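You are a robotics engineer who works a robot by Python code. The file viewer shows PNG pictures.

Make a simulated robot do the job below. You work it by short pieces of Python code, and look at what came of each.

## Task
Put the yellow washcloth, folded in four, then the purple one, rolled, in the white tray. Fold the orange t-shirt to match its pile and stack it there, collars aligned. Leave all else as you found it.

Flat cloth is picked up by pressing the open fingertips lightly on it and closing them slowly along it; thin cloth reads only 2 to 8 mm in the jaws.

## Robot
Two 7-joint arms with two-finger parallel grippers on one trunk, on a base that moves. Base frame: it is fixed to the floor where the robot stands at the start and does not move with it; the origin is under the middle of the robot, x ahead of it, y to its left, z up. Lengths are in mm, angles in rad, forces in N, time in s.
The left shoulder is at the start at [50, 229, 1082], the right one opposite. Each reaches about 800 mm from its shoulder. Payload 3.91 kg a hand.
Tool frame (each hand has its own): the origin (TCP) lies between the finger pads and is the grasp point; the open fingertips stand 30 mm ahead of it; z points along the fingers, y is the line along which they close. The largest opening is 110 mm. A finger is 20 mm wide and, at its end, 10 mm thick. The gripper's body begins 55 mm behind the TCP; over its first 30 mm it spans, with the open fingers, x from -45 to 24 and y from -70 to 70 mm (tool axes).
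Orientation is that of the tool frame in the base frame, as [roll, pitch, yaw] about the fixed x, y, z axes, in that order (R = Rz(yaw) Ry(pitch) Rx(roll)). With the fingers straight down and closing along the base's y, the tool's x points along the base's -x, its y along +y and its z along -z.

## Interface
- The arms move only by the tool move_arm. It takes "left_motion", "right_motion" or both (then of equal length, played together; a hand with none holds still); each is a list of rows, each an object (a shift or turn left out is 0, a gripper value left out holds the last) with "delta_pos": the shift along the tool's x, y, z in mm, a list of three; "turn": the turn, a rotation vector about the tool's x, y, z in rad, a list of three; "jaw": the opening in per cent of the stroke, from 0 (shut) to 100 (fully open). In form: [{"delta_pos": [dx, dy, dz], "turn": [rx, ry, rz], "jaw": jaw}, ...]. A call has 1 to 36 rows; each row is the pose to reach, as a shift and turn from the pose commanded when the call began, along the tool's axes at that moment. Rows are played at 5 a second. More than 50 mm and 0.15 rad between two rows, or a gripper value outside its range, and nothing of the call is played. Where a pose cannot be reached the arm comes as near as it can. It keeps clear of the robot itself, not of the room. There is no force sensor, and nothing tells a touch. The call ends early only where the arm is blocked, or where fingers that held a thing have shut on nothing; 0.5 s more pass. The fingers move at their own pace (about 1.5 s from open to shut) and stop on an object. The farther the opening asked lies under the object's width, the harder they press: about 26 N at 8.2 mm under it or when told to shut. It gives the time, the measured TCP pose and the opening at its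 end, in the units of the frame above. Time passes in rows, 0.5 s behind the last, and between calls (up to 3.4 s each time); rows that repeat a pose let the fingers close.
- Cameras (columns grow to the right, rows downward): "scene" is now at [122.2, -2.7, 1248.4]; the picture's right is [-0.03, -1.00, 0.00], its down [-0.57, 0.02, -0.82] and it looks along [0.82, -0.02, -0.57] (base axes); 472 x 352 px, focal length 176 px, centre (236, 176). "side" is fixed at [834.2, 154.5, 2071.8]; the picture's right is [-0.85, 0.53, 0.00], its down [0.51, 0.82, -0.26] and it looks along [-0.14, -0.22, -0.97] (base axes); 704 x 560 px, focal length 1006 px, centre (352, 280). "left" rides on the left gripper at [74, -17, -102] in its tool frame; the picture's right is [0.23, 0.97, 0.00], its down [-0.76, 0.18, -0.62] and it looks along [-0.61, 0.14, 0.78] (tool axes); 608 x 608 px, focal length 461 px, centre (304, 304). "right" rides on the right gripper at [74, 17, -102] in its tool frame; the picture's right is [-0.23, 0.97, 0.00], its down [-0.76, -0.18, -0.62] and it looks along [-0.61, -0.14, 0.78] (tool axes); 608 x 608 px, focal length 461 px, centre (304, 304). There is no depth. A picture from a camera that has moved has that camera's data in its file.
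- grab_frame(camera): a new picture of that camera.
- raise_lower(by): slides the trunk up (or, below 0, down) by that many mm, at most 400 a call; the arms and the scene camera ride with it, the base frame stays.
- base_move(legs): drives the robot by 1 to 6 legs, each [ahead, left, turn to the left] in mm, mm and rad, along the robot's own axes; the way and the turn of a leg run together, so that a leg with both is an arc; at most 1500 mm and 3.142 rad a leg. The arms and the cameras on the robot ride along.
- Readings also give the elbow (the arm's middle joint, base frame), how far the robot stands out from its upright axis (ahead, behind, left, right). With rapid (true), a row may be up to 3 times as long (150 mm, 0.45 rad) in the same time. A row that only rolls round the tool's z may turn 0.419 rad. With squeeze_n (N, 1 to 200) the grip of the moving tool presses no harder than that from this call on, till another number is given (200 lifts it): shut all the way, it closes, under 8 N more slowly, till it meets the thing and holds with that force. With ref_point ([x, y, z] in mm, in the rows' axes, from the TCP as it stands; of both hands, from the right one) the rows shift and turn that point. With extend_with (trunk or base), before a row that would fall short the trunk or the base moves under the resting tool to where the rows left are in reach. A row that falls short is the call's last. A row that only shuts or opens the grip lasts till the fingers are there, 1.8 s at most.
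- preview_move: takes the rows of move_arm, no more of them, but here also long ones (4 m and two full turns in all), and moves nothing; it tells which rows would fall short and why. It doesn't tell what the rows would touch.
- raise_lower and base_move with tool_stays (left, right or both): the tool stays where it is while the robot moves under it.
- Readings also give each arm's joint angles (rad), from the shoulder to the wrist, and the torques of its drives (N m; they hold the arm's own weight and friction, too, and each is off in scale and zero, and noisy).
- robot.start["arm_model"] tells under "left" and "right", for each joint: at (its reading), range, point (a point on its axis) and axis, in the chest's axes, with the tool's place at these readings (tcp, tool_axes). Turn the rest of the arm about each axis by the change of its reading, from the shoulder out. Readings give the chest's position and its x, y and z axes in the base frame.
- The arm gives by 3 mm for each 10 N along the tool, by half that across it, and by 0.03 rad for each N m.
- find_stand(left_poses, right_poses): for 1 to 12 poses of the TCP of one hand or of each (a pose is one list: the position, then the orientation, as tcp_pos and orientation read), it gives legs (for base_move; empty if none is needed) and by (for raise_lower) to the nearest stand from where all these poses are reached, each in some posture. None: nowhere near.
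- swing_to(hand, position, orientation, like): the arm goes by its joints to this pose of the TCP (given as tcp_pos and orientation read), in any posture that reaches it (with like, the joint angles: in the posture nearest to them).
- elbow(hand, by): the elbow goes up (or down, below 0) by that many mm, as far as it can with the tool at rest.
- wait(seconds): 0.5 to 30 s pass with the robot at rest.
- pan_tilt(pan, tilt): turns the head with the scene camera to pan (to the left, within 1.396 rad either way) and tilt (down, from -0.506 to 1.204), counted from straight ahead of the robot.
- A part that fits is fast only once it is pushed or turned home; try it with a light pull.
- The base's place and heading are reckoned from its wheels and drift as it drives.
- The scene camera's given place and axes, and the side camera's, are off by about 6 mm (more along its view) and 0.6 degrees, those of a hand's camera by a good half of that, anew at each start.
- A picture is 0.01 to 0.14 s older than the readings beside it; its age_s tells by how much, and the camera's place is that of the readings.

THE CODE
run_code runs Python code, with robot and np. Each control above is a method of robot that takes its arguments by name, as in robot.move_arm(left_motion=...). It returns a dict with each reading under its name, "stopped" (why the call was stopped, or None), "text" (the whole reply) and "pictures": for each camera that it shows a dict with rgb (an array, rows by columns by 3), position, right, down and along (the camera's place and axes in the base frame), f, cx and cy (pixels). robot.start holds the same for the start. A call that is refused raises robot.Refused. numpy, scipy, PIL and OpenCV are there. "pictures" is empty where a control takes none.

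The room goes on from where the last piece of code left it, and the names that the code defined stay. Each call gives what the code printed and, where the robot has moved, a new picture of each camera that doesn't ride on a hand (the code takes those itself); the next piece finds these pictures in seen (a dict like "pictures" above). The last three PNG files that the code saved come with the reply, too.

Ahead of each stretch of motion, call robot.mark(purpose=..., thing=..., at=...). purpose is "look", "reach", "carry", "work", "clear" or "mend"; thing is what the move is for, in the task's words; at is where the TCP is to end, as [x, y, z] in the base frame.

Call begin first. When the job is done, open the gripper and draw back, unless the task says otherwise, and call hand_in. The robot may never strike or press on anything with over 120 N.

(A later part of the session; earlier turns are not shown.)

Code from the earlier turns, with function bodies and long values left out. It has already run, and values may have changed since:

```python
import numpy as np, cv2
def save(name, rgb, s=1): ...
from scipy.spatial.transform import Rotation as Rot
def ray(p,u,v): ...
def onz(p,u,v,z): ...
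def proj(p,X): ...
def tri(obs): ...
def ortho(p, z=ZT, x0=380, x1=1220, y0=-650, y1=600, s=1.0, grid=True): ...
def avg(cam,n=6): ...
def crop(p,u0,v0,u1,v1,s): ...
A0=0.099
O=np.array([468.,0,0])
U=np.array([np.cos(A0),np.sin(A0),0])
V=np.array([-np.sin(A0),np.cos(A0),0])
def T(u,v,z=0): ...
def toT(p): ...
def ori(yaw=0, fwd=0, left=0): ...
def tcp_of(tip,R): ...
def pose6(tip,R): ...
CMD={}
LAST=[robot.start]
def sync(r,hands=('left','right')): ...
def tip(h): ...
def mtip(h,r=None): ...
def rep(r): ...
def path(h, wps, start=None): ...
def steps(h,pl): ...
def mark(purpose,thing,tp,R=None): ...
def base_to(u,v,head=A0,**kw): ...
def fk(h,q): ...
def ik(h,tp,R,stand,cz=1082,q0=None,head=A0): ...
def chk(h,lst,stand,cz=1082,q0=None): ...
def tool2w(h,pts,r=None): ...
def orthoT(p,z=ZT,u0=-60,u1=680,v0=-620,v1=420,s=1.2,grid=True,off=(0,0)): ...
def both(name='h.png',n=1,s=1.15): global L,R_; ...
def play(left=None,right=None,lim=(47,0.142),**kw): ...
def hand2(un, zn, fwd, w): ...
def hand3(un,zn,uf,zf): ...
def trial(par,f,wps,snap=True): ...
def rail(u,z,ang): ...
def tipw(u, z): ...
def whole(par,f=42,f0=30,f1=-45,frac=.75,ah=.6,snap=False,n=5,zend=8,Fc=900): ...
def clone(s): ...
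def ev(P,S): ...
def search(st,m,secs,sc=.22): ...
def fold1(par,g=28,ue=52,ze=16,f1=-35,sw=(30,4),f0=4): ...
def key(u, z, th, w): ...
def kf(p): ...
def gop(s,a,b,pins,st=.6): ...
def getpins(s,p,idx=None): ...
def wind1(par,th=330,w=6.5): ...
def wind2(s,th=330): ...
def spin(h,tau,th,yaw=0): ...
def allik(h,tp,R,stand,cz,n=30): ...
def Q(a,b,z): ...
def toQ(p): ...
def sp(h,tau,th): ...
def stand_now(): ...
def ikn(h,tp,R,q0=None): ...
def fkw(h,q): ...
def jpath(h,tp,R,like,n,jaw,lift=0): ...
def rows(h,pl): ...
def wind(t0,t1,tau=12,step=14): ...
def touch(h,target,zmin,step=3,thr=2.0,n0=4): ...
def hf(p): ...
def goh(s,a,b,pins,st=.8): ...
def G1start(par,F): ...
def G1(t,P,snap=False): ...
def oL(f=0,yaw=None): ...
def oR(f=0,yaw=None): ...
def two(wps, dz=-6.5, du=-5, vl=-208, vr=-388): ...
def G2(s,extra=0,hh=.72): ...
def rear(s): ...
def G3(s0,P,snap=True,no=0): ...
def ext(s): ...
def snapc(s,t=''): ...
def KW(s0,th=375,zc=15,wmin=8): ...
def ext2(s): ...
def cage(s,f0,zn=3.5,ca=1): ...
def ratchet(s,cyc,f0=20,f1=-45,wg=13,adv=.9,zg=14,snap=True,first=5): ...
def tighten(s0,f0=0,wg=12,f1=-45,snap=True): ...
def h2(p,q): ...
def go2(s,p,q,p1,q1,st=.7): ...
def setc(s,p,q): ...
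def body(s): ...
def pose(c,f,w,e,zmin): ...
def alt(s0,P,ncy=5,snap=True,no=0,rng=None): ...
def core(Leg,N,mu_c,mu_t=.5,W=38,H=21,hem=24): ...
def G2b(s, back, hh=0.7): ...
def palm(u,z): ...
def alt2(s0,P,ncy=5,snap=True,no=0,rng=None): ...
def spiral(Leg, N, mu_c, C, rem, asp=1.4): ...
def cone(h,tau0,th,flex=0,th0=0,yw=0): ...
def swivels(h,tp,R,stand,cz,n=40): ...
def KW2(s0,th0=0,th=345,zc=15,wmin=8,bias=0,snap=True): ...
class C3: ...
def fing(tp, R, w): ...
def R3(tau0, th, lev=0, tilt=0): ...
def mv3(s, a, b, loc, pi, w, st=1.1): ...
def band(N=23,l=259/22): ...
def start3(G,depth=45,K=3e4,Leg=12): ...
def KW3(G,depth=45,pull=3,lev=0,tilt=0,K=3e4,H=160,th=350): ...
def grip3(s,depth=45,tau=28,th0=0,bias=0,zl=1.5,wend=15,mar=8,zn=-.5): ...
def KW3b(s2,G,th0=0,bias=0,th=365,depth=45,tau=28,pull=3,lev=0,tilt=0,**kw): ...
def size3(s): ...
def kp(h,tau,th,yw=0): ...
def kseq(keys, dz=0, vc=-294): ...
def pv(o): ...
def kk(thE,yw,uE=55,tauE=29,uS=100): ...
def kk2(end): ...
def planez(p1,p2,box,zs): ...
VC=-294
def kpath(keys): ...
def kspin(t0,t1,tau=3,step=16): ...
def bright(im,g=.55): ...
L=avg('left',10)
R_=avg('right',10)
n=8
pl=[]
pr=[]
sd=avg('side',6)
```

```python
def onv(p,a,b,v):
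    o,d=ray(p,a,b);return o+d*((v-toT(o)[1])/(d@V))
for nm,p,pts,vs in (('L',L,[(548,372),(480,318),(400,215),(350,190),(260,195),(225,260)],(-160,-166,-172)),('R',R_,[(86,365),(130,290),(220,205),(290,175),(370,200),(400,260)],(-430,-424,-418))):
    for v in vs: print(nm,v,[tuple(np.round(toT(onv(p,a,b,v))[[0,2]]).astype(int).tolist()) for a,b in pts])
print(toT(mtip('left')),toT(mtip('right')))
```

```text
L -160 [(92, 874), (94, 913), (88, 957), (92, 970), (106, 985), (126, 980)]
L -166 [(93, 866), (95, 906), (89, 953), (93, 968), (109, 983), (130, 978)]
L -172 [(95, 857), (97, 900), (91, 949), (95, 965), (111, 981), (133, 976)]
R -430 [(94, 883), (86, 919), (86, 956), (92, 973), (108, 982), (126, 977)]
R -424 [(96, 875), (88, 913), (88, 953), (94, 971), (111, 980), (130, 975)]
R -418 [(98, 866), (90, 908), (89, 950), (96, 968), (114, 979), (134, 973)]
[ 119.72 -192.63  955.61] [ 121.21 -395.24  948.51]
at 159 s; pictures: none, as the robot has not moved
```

```python
keys=[(3,128,915,102,11,312,0,0),(3,122,875,101.5,21,328,2,0),(3,85,845,101,27,343,5,0),(3,52,823,100.5,30,357,7,0)]
pl,pr=kpath(keys);play(pl,pr,preview=True)
def lowest(pth):
    o=[]
    for tp,R,j in pth:
        c=tcp_of(tp,R);P=np.array([[x,y,z] for x in(-45,24) for y in(-70,70) for z in(-55,-85)]+[[x,y,-102] for x in(55,95) for y in(-38,38)]);o.append((c+R.apply(P))[:,2].min())
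    return np.round(o)
print(lowest(pl),lowest(pr))
```

```text
{'left': (np.float64(17.5), 0.113), 'right': (np.float64(17.5), 0.113)} 12
every row is in reach
[867. 859. 851. 844. 839. 835. 831. 828. 827. 825. 823. 823.] [860. 851. 843. 837. 831. 828. 823. 821. 820. 817. 816. 816.]
at 159 s; pictures: scene, side
```

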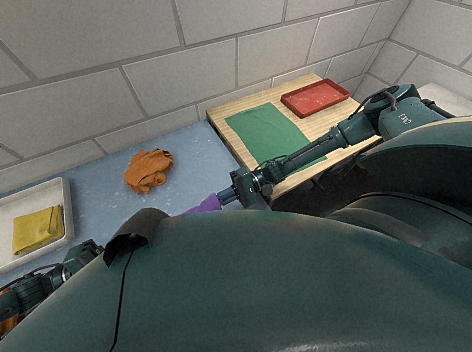

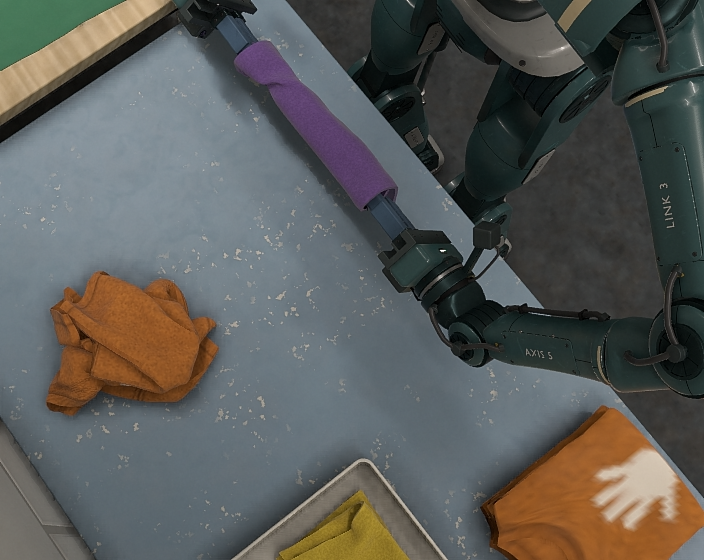

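```python
keys=[(3,134,915,102,11,311,0,0),(3,132,875,101.5,21,326,3,0),(3,98,845,101,27,341,6,0),(3,66,823,100.5,30,355,8,0)]
pl,pr=kpath(keys);r=play(pl,pr,preview=True)
if 'every row' in r['text']:
    mark('work','purple washcloth',pl[-1][0],pl[-1][1]);play(pl,pr);both()
```

```text
{'left': (np.float64(16.8), 0.11), 'right': (np.float64(16.8), 0.11)} 12
every row is in reach
t 162.5 stopped None base [324.4, -336.8, 0.043] chest z 1275.8
  left tip(T) [  65.23 -194.5   823.73] err [-0.66 -1.07  0.73] open 5.1 q [0.97, 1.103, -2.257, 1.899, 0.648, 0.377, 2.976] tq [5.37, 3.77, 1.59, 2.31, 0.14, 0.44, -0.04]
  right tip(T) [  67.13 -393.48  816.14] err [0.03 1.03 0.64] open 7.3 q [0.904, 0.89, -2.122, 1.876, 0.833, 0.209, 2.847] tq [7.36, 3.57, 2.29, 2.75, 0.03, 0.61, 0.08]
at 164 s; pictures: scene, side, h.png
```

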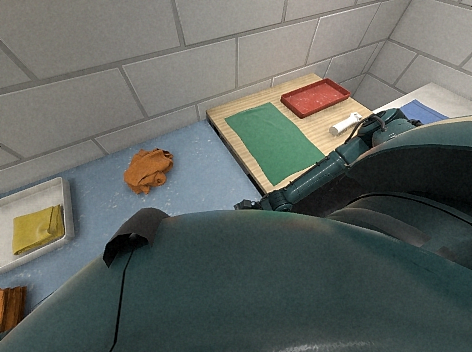

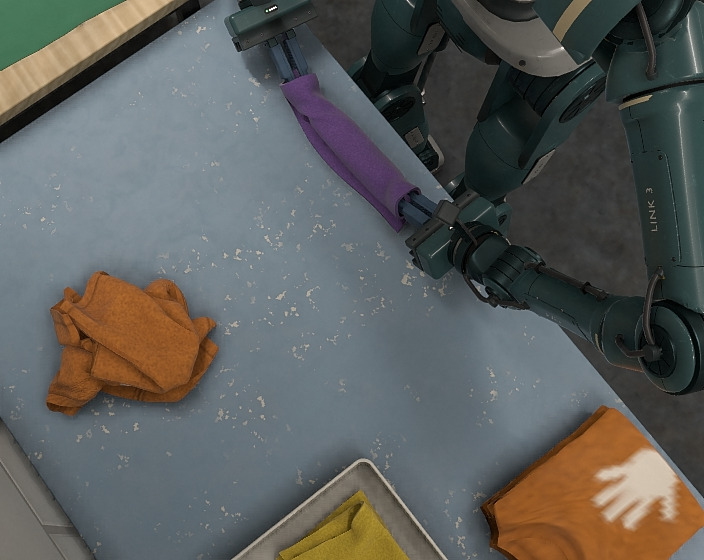

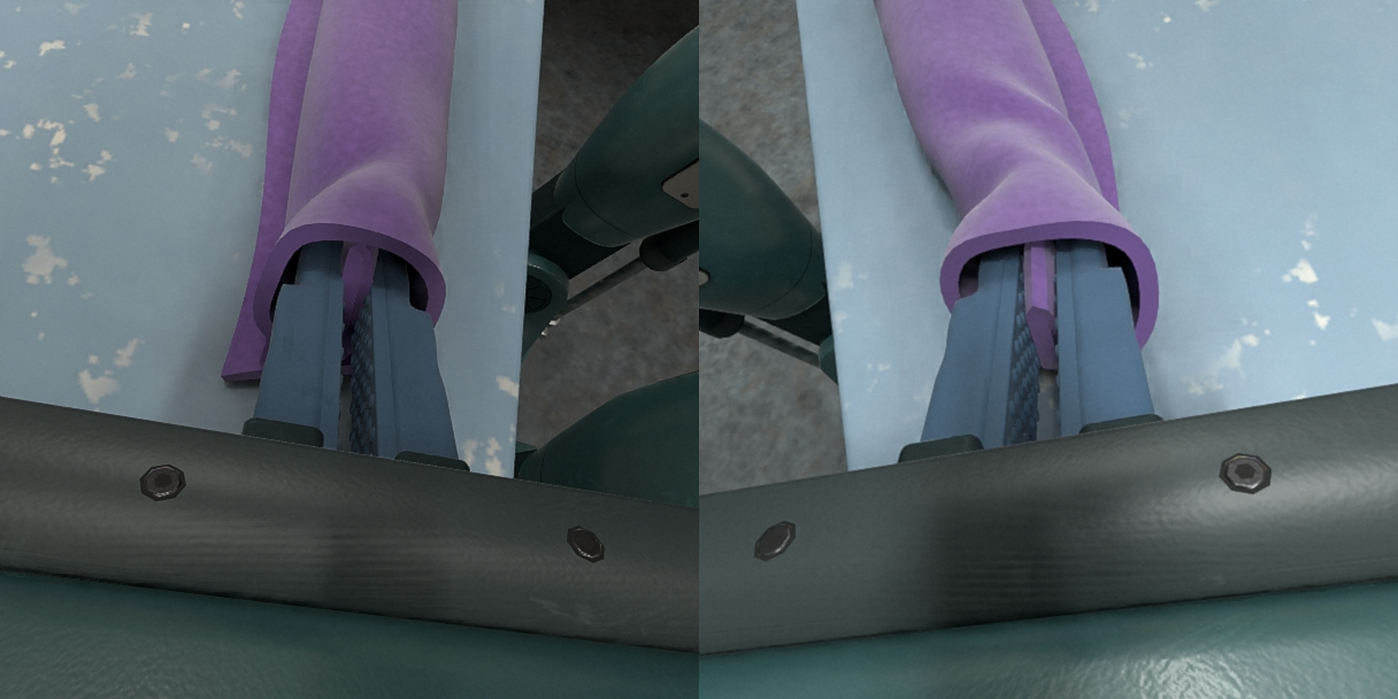

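```python
def emu(pth,stand,cz,head=A0):
    st,c0,hd=stand_now();Rb=Rot.from_euler('z',hd-head)
    return [(T(st[0],st[1],c0)+Rb.apply(tp-T(stand[0],stand[1],cz)),Rb*R,j) for tp,R,j in pth]
def kk3(keys,vc):
    return {h:[(T(u,vc+sg*hf_,z-(0 if sg>0 else 7.5)),kp(h,tau,th,yw),0) for u,z,hf_,tau,th,yw in keys] for h,sg in(('left',1),('right',-1))}
for first in ([(66,860,100,38,352,8),(70,900,100,48,350,10),(90,930,100,55,350,14),(140,950,100,52,352,18),(220,960,100,46,355,22)],
              [(66,850,100,40,355,10),(66,870,100,50,355,12),(80,890,100,58,355,12),(150,930,100,60,355,15),(220,960,100,50,355,20)]):
    a=kk3(first,VC);b=kk3([(330,960,100,42,360,25),(450,930,100,38,370,30),(565,875,100,36,380,33),(525,828,100,36,390,30)],210)
    o={h:a[h]+emu(b[h],(-168,128),1060) for h in a};print('---');pv(o)
print(robot.start['pictures'].keys())
save('a.png',robot.start['pictures']['scene']['rgb'],2.5)
```

```text
---
every row is in reach
---
every row is in reach
dict_keys(['scene', 'right', 'left', 'side'])
at 169 s; pictures: scene, side, a.png
```

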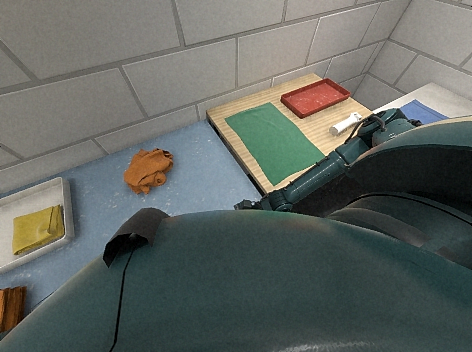

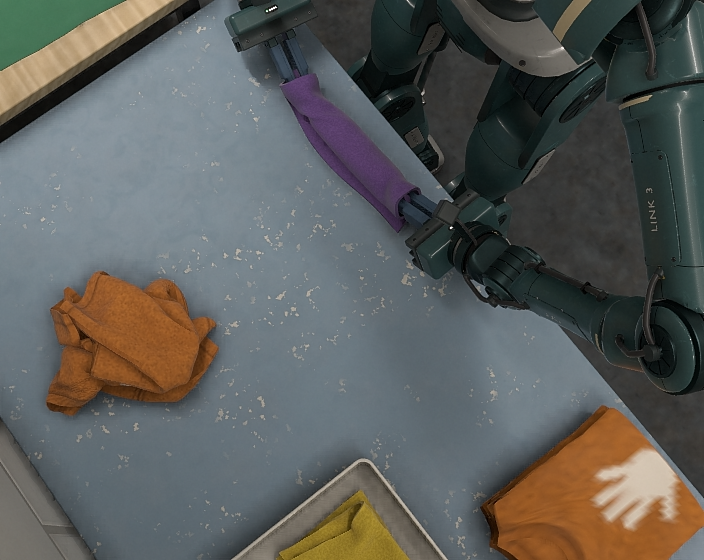

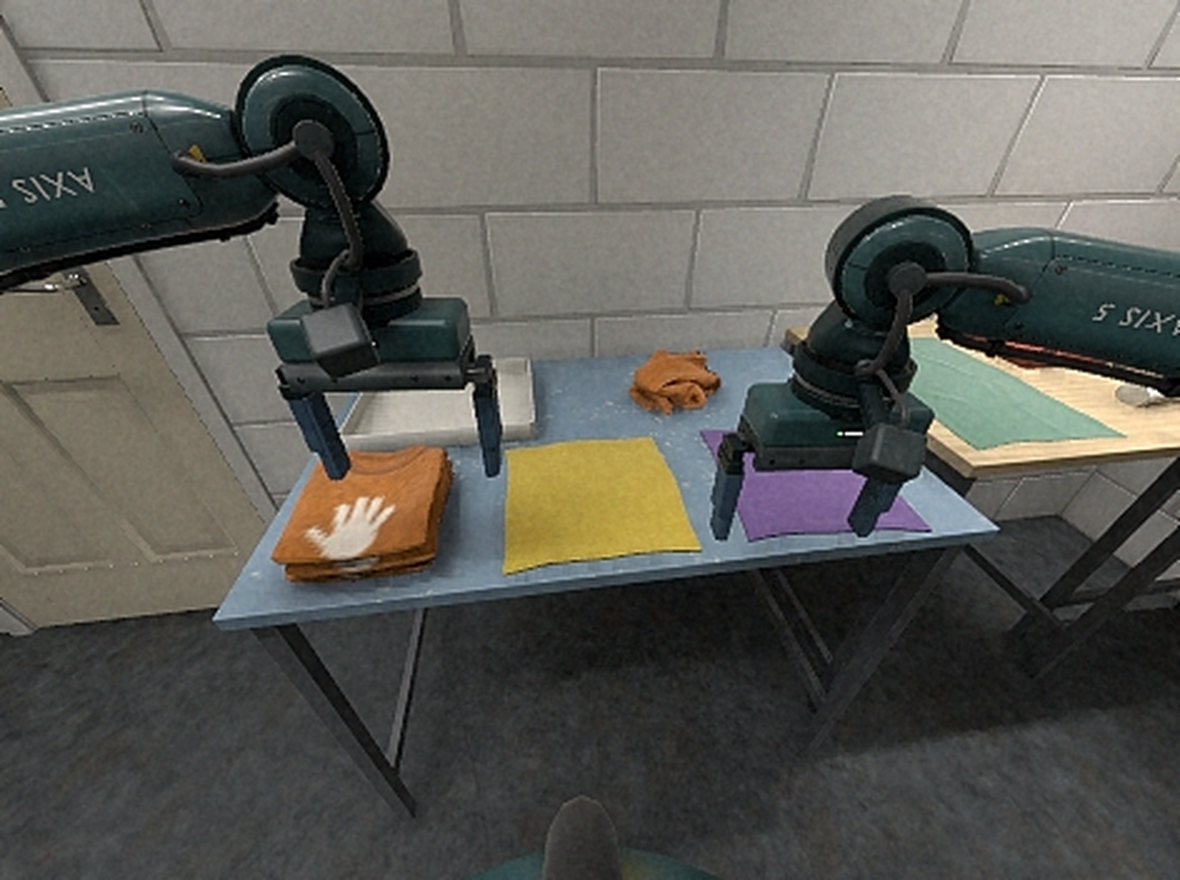

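```python
def fine(keys,n=2):
    k=np.array(keys,float);t=np.linspace(0,len(k)-1,(len(k)-1)*n+1);return [tuple(r) for r in np.stack([np.interp(t,np.arange(len(k)),k[:,i]) for i in range(k.shape[1])],1)]
for tau,yw in((33,12),(38,12),(43,12)):
    first=[(66,850,100,tau-2,352,yw-3),(70,930,100,tau,350,yw),(75,1000,100,tau,350,yw),(80,1070,100,tau,350,yw),(85,1145,100,tau,350,yw)]
    a=kk3(fine(first),VC);b=kk3(fine([(150,930,100,tau,355,yw+3),(330,930,100,tau,360,22),(450,920,100,35,370,28),(565,875,100,34,380,32),(525,828,100,34,390,28)]),210)
    o={h:a[h]+emu(b[h],(-168,128),1060) for h in a};print('---',tau,yw);pv(o)
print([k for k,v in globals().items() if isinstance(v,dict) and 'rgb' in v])
```

```text
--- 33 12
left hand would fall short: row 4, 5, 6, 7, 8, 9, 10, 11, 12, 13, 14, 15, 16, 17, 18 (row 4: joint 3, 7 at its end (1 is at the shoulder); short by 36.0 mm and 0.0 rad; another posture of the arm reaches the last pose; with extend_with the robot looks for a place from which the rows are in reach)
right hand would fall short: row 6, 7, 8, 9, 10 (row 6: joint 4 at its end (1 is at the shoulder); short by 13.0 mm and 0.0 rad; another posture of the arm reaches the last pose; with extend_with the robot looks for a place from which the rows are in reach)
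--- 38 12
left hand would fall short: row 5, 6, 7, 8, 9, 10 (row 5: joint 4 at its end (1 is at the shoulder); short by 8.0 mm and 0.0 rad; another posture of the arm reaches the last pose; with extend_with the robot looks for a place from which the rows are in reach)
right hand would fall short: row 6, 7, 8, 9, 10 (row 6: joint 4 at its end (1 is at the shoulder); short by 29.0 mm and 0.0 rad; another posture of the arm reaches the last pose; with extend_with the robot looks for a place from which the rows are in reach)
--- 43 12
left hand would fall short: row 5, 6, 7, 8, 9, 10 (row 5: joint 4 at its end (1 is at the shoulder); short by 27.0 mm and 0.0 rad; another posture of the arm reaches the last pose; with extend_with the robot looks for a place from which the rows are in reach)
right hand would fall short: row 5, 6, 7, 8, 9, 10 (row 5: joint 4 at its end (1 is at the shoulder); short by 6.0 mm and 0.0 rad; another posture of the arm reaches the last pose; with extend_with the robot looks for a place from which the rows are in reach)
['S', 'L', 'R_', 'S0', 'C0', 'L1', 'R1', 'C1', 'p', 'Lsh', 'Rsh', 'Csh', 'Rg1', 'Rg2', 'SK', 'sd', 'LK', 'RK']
at 174 s; pictures: scene, side
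```

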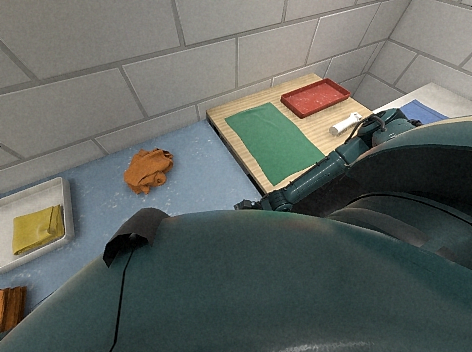

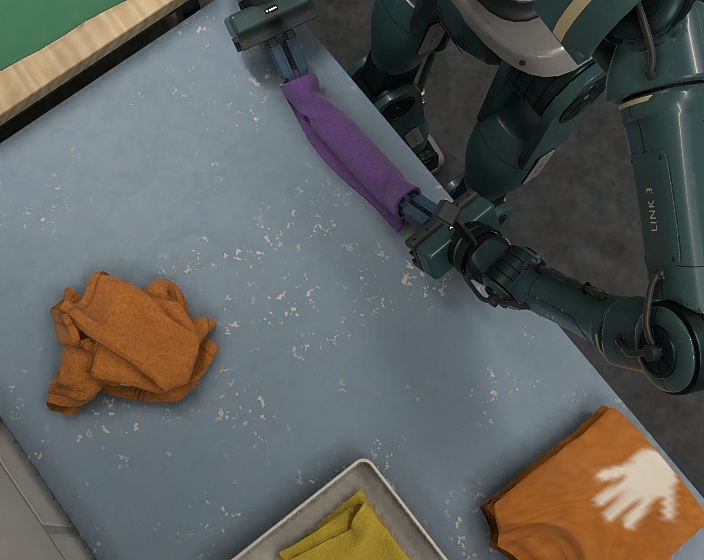

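```python
for tau in (39,43):
    first=[(66,823,100.5,30,355,8),(66,848,100,tau-2,353,10),(72,885,100,tau,352,12),(110,925,100,tau,352,15),(200,945,100,tau-1,356,19),(260,945,100,tau-3,360,20)]
    a=kk3(fine(first,3)[1:],VC);b=kk3([(260,945,100,tau-3,360,20),(380,935,100,35,365,24),(480,915,100,34,372,29),(565,875,100,34,380,32),(525,828,100,34,390,28)],210)
    o={h:a[h]+emu(b[h],(-168,128),1080) for h in a};print('---',tau);r=pv(o)
    if 'every row' in r['text']: break
```

```text
--- 39
every row is in reach
at 177 s; pictures: scene, side
```

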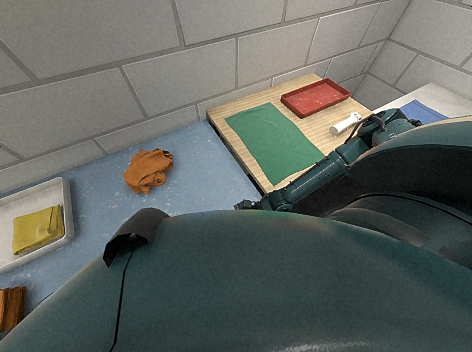

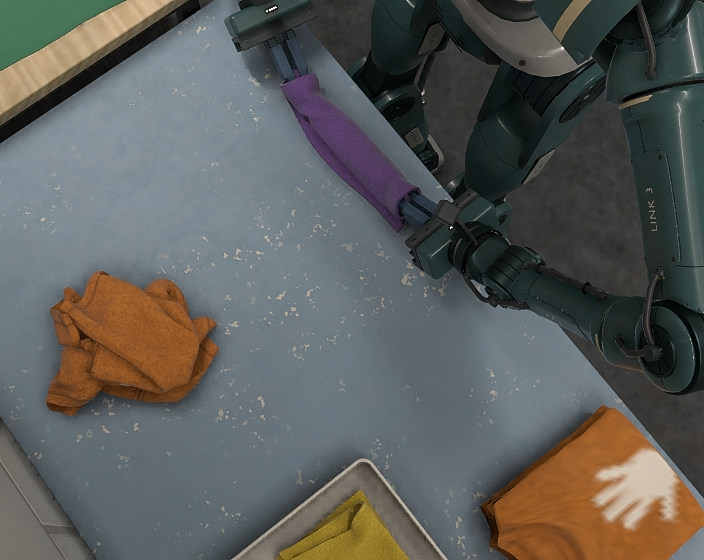

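```python
tau=39
first=[(66,823,100.5,30,355,8),(66,848,99.5,tau-2,353,10),(72,885,99.2,tau,352,12),(110,925,99.2,tau,352,15),(200,945,99.2,tau-1,356,19),(260,945,99.2,tau-3,360,20)]
a=kk3(fine(first,3)[1:],VC)
mark('carry','purple washcloth',a['left'][-1][0],a['left'][-1][1])
play(a['left'],a['right']);both()
```

```text
t 180.4 stopped None base [324.4, -336.8, 0.043] chest z 1275.0
  left tip(T) [ 259.73 -195.34  945.2 ] err [-0.21 -0.57  0.2 ] open 5.1 q [1.14, 1.166, -1.74, 1.923, 2.124, -0.321, 2.042] tq [10.22, 3.82, 4.44, 1.5, 0.19, 0.37, 0.06]
  right tip(T) [ 260.08 -392.91  938.13] err [0.05 0.29 0.63] open 7.3 q [0.81, 0.859, -1.304, 1.864, 1.457, -0.52, 2.583] tq [9.88, 3.2, 5.96, 3.14, 0.16, 0.84, 0.13]
at 182 s; pictures: scene, side, h.png
```

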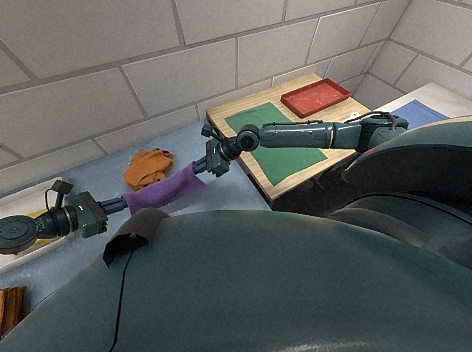

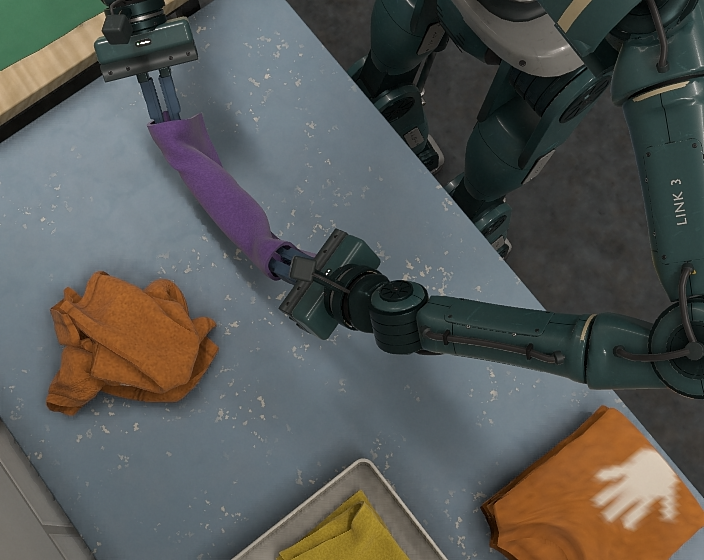

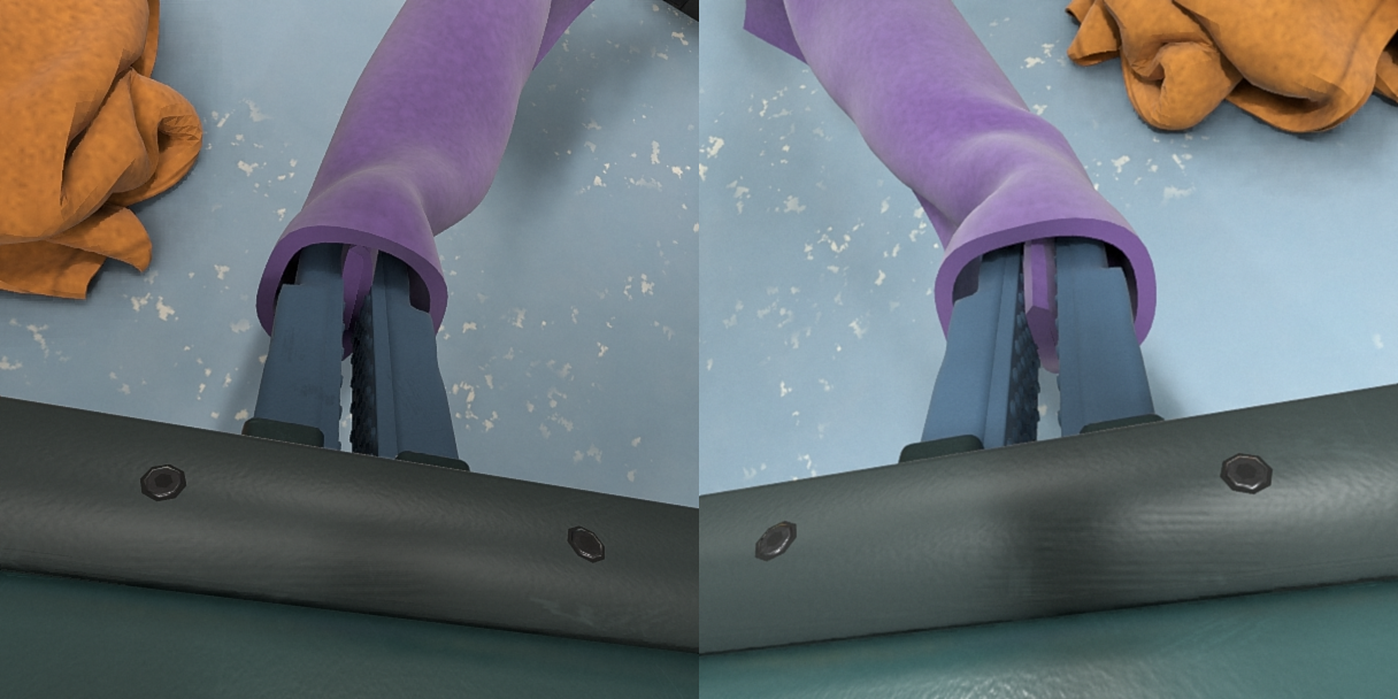

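```python
mark('carry','purple washcloth',T(265,255,945),CMD['left'][1])
r=base_to(-168,126)
r=robot.raise_lower(by=-175,tool_stays='both');sync(r);rep(r)
r=robot.pan_tilt(pan=0.0,tilt=0.65);LAST[0]=r
for h in CMD: CMD[h][2]=0
both()
```

```text
t 185.9 stopped None base [286.1, 110.7, 0.099] chest z 1274.9
  left tip(T) [261.29 279.39 945.25] err [0. 0. 0.] open 5.1 q [1.14, 1.166, -1.738, 1.923, 2.126, -0.323, 2.04] tq [9.81, 3.55, 4.68, 1.14, 0.23, 0.32, 0.05]
  right tip(T) [273.4   82.61 937.98] err [0. 0. 0.] open 7.3 q [0.81, 0.859, -1.304, 1.866, 1.45, -0.52, 2.592] tq [10.24, 2.99, 6.18, 2.89, 0.24, 0.75, 0.02]
 stand(T) [-170.07  128.14    0.  ] [480.0, 300.0, 570.0, 520.0]
t 189.2 stopped None base [286.1, 110.4, 0.099] chest z 1102.1
  left tip(T) [260.88 278.42 945.75] err [0. 0. 0.] open 5.1 q [1.559, 1.318, -1.655, 2.149, 2.009, -0.635, 2.529] tq [9.0, 1.08, 5.29, -0.59, 0.32, 0.63, -0.05]
  right tip(T) [273.13  82.38 938.13] err [0. 0. 0.] open 7.3 q [1.105, 0.935, -1.141, 2.1, 1.543, -0.819, 2.906] tq [10.75, 1.55, 6.58, 1.21, 0.13, 0.78, 0.05]
at 191 s; pictures: scene, side, h.png
```

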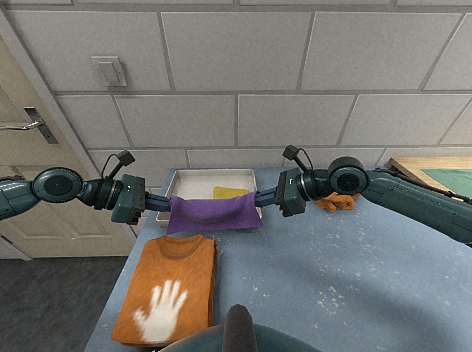

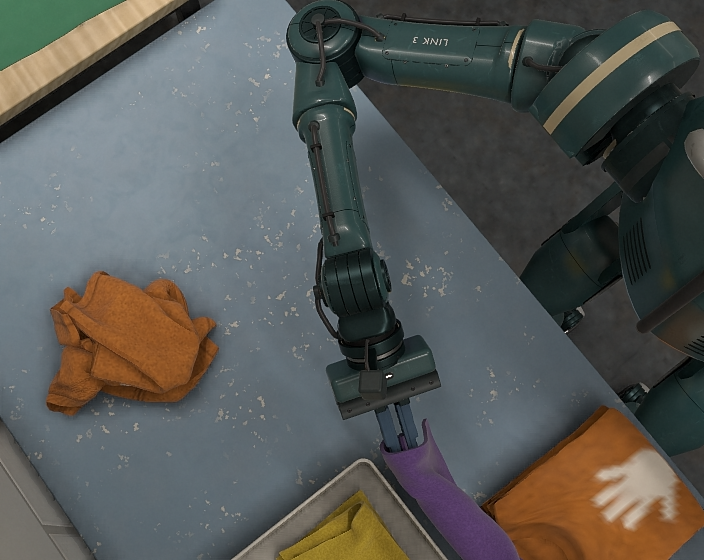

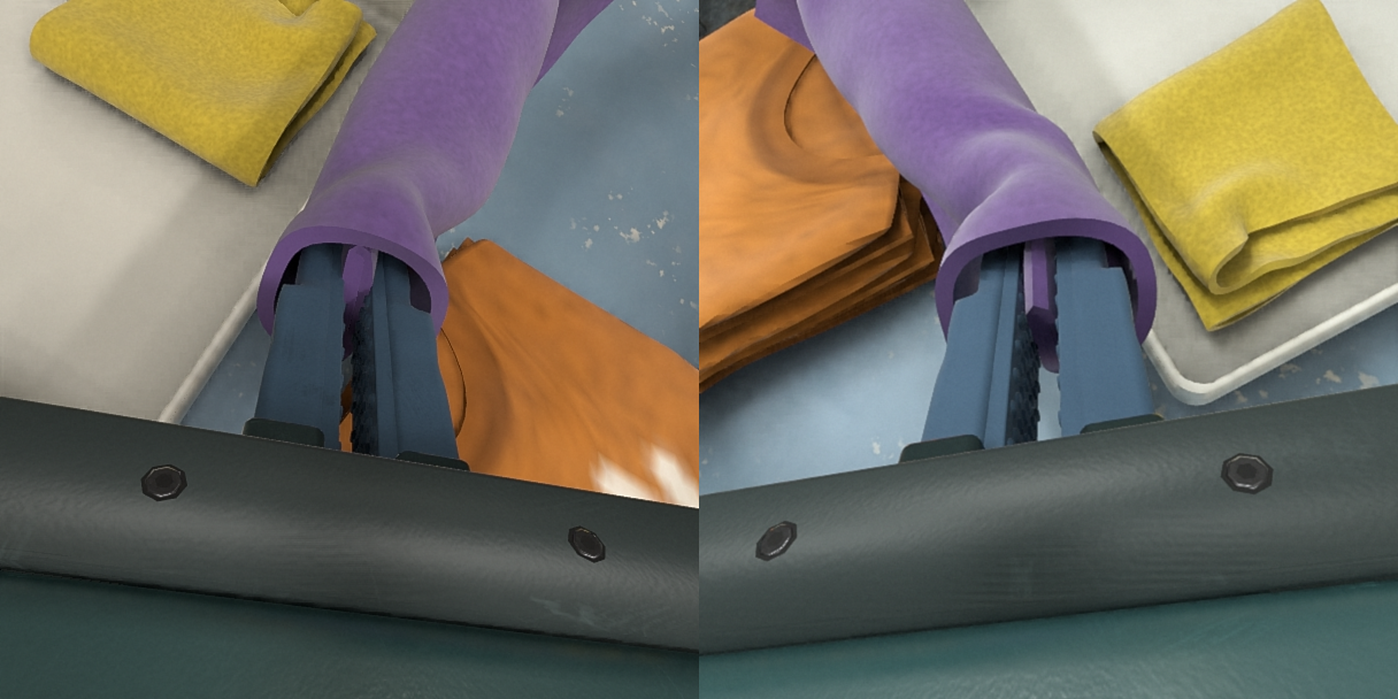

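```python
Cp=avg('scene',10);Lp,Rp=avg('left',4),avg('right',4);Sp=avg('side',4)
save('a.png',np.hstack([orthoT(Cp,834,280,640,0,420,1.8),orthoT(Cp,815,280,640,0,420,1.8)]))
save('b.png',np.hstack([orthoT(Lp,815,280,640,0,420,1.8),orthoT(Rp,808,280,640,0,420,1.8)]))
save('c.png',crop(Cp,95,160,285,352,6))
```

```text
at 191 s; pictures: a.png, b.png, c.png
```

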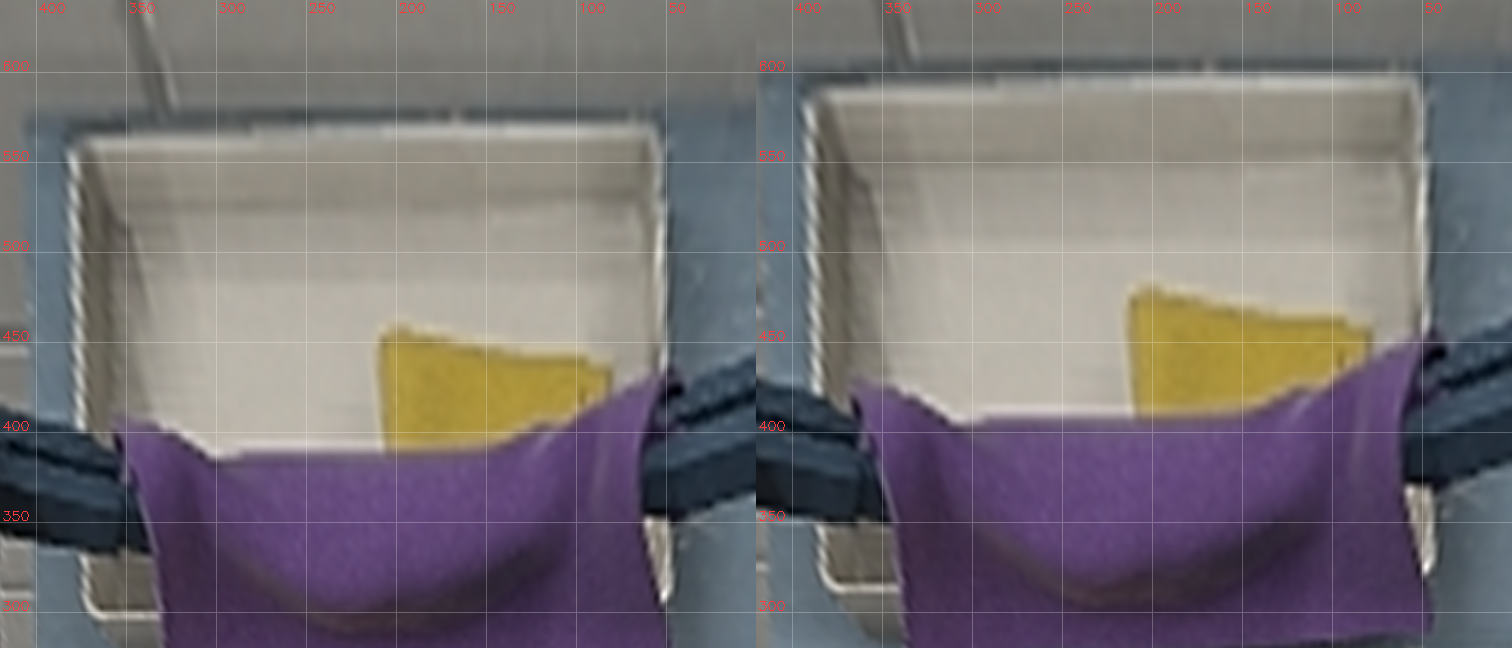

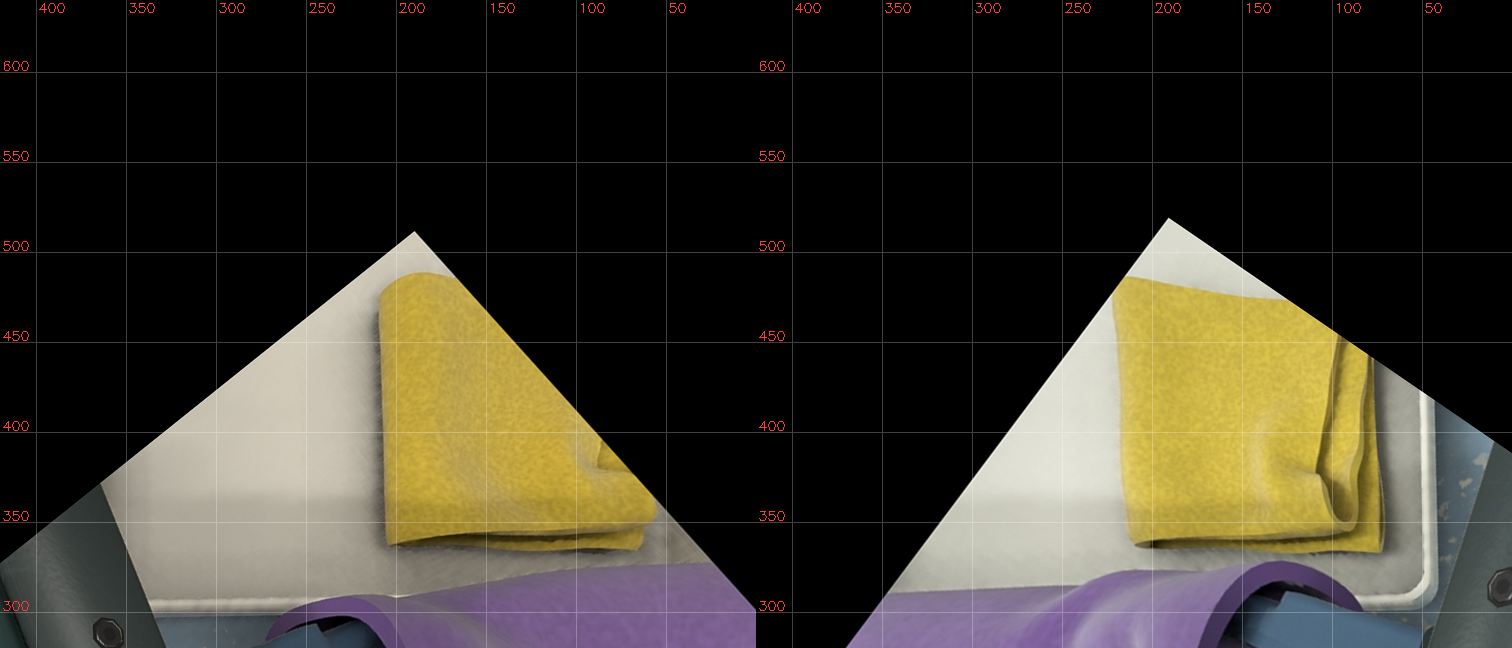

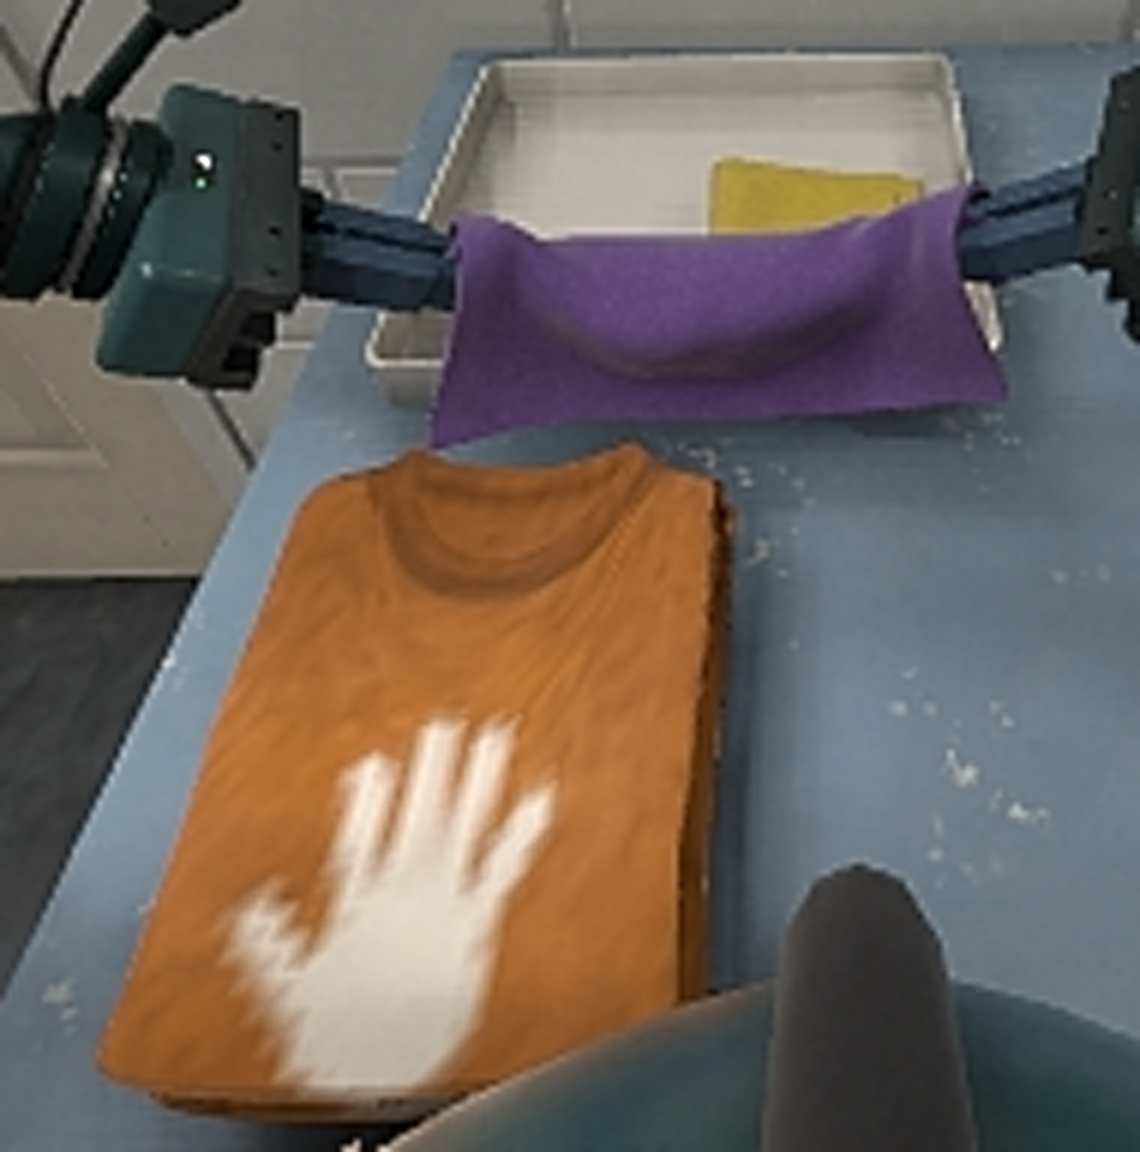

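```python
YK=1.2
def hull(j=10):
    P=[[x,y,z] for x in np.linspace(-45,24,8) for y in np.linspace(-70,70,15) for z in(-55,-70,-85)]
    P+=[[x,sg*(j/2+y),z] for x in(-10,10) for sg in(-1,1) for y in(0,16) for z in np.linspace(-55,0,8)]
    P+=[[x,y,-102] for x in(55,95) for y in(-38,38)];return np.array(P,float)
def clear_tray(pth,dz=0):
    o=[]
    for tp,R,j in pth:
        Pw=tcp_of(tp,R)+R.apply(hull(14));u=(Pw-O)@U;v=(Pw-O)@V;z=Pw[:,2]+dz
        du=np.maximum(np.abs(u-442)-134,np.abs(v-210)-163);rim=np.hypot(np.abs(du),np.maximum(z-834,0))-4
        o.append((int(rim.min()),int((z-804)[v<410].min()),int(635-u.max())))
    return o
def kk4(keys,vc=210,dz=7):
    return [path(h,[(n,T(u+(0 if sg>0 else 4),vc+sg*hf_,z-(0 if sg>0 else dz)),kp(h,tau,th,yw),j) for n,u,z,hf_,tau,th,yw,j in keys]) for h,sg in(('left',1),('right',-1))]
K1=[(4,430,935,99.5,35,366,25,0),(4,563,895,99.5,35,380,31,0)]
K2=[(2,565,868,99.5,35,386,31,0),(2,542,846,99.5,37,392,29,0),(2,519,828,99.5,38,395,27,0)]
pl,pr=kk4(K1+K2);print(clear_tray(pl));print(clear_tray(pr,6));play(pl,pr,preview=True)
```

```text
[(115, 149, 285), (115, 146, 243), (112, 142, 203), (107, 138, 166), (99, 130, 128), (88, 119, 88), (76, 106, 57), (62, 93, 46), (48, 79, 44), (35, 65, 42), (30, 54, 46), (22, 43, 56), (15, 34, 64), (9, 25, 73)]
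[(114, 148, 271), (112, 145, 231), (110, 141, 194), (106, 136, 159), (98, 126, 120), (88, 113, 80), (75, 98, 50), (59, 84, 38), (45, 69, 37), (32, 53, 34), (26, 42, 38), (21, 32, 48), (14, 22, 56), (8, 14, 65)]
{'left': (np.float64(46.7), 0.079), 'right': (np.float64(43.6), 0.079)} 14
every row is in reach
at 191 s; pictures: scene, side
```

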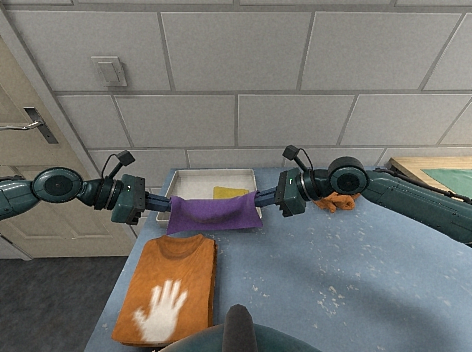

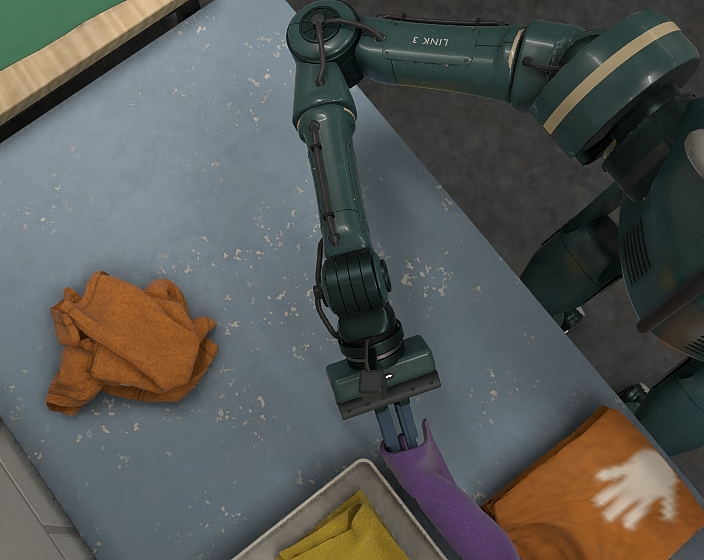

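```python
pl,pr=kk4([(5,430,935,99.5,35,366,25,0),(5,558,897,99.5,35,380,31,0)])
mark('carry','purple washcloth',T(519,310,828),kp('left',38,395,27))
play(pl,pr);both();C=avg('scene',8);save('c.png',crop(C,140,130,300,230,7))
```

```text
t 193.4 stopped None base [286.1, 110.4, 0.099] chest z 1098.8
  left tip(T) [558.64 308.96 896.51] err [ 0.69 -0.48 -0.49] open 5.1 q [1.419, 0.466, -1.494, 0.588, 2.372, -0.955, 2.264] tq [19.17, 1.91, 3.32, -0.16, 0.52, 0.32, 0.06]
  right tip(T) [562.11 109.5  889.18] err [ 0.21 -0.99 -0.82] open 7.3 q [1.3, 0.126, -1.025, 0.515, 1.763, -0.922, 2.484] tq [17.72, 0.63, 3.3, 2.99, 0.45, 0.66, 0.1]
at 195 s; pictures: scene, side, h.png, c.png
```

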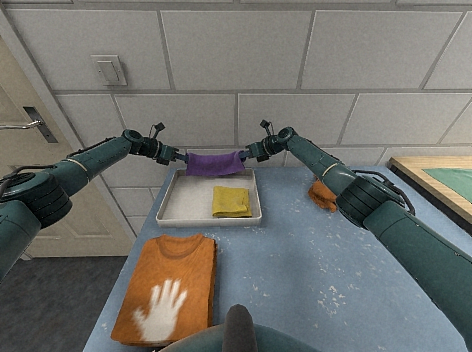

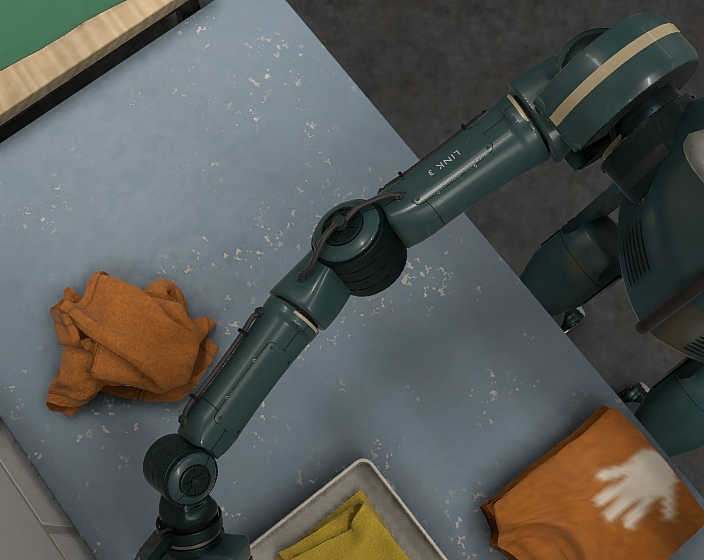

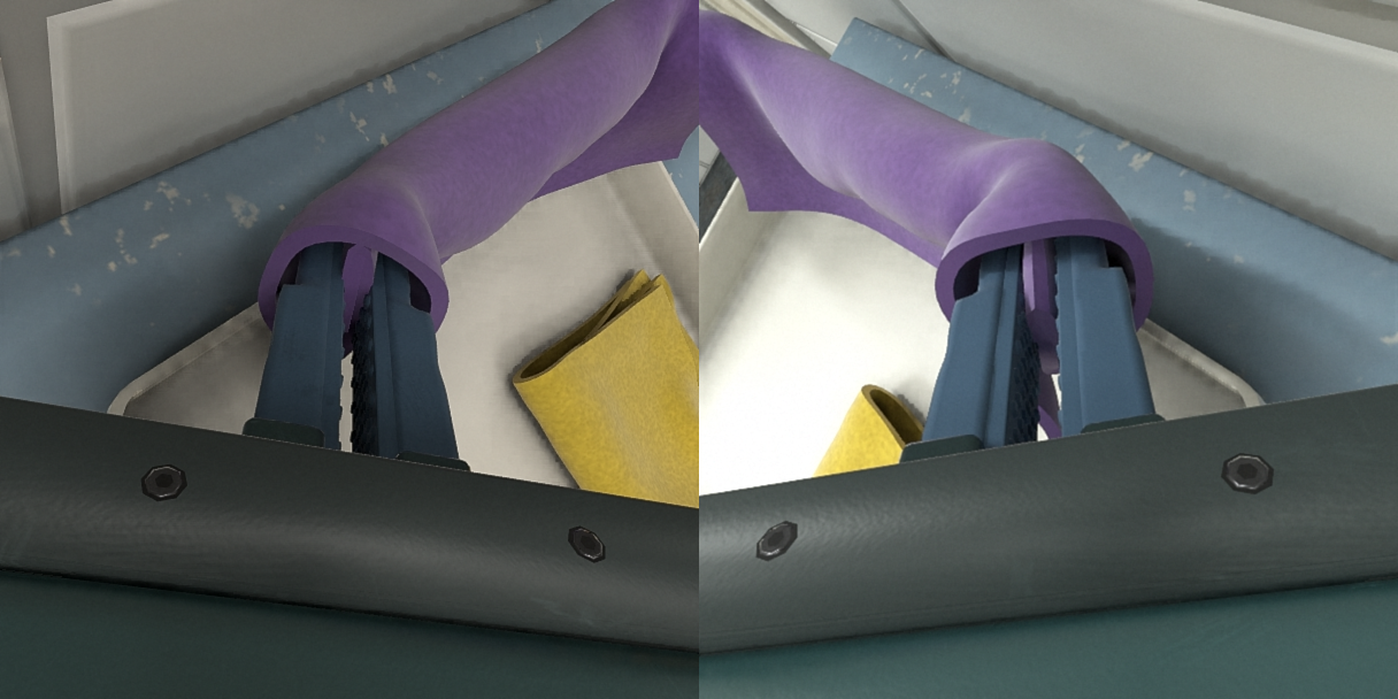

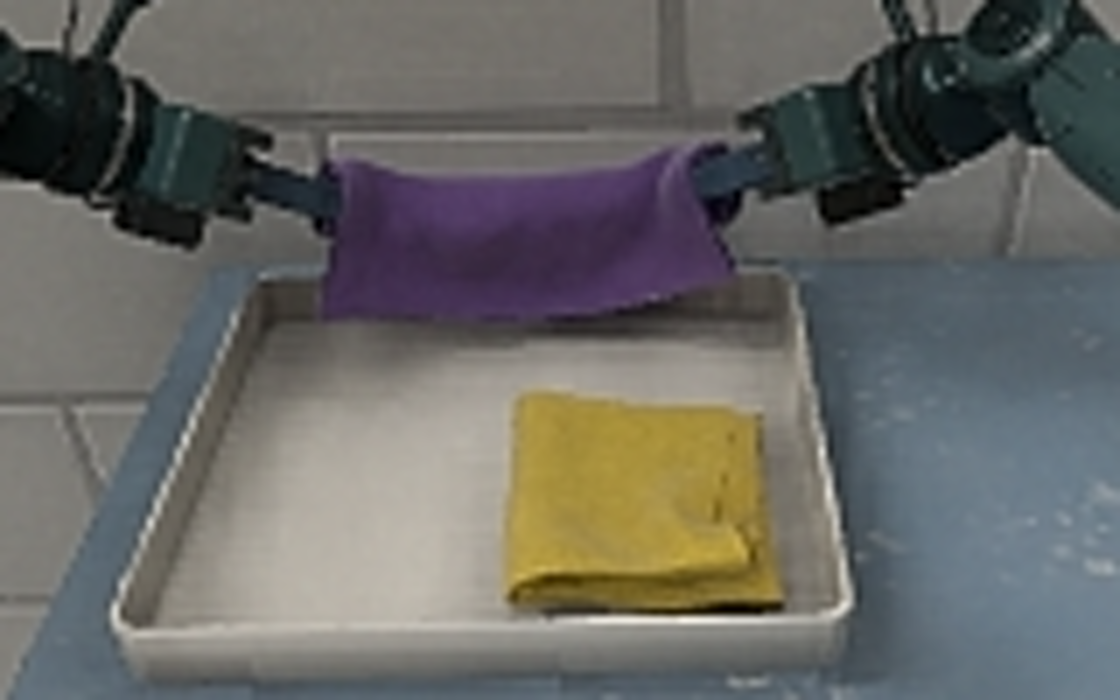

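```python
print('left corner',[toT(onv(R_,43,183,v)) for v in(325,335,345)]);print('right corner',[toT(onv(L,591,137,v)) for v in(95,85,75)])
X,e=tri([(R_,43,183),(C,186,175.4)]);print(toT(X),e);X,e=tri([(L,591,137),(C,245,168.3)]);print(toT(X),e)
print('rim L',[toT(onz(L,a/1.15,b/1.15,834)) for a,b in((255,303),(130,383),(108,412))],'rim R',[toT(onz(R_,(a-699)/1.15,b/1.15,828)) for a,b in((1150,322),(1245,383),(1262,402))])
print('yellow',toT(onz(L,515/1.15,380/1.15,820)),toT(onz(R_,(868-699)/1.15,386/1.15,818)))
print('table far edge',[toT(onz(L,a/1.15,b/1.15,804)) for a,b in((0,241),(553,0))])
```

```text
left corner [array([492.12, 325.  , 845.62]), array([489.77, 335.  , 839.88]), array([487.41, 345.  , 834.14])]
right corner [array([517.82,  95.  , 879.43]), array([516.53,  85.  , 874.55]), array([515.25,  75.  , 869.66])]
[494.88 318.35 851.94] [array([-2.9, -3.3]), array([0.4, 0.5])]
[516.02  90.85 875.19] [array([-2.7,  3.7]), array([ 0.3, -0.5])]
rim L [array([568.74, 314.14, 834.  ]), array([567.47, 367.54, 834.  ]), array([563.17, 378.23, 834.  ])] rim R [array([567.1 ,  99.04, 828.  ]), array([568.17,  58.59, 828.  ]), array([566.15,  50.61, 828.  ])]
yellow [467.73 212.13 820.  ] [460.57 206.08 818.  ]
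table far edge [array([637.73, 372.05, 804.  ]), array([643.93, -12.56, 804.  ])]
at 195 s; pictures: none, as the robot has not moved
```

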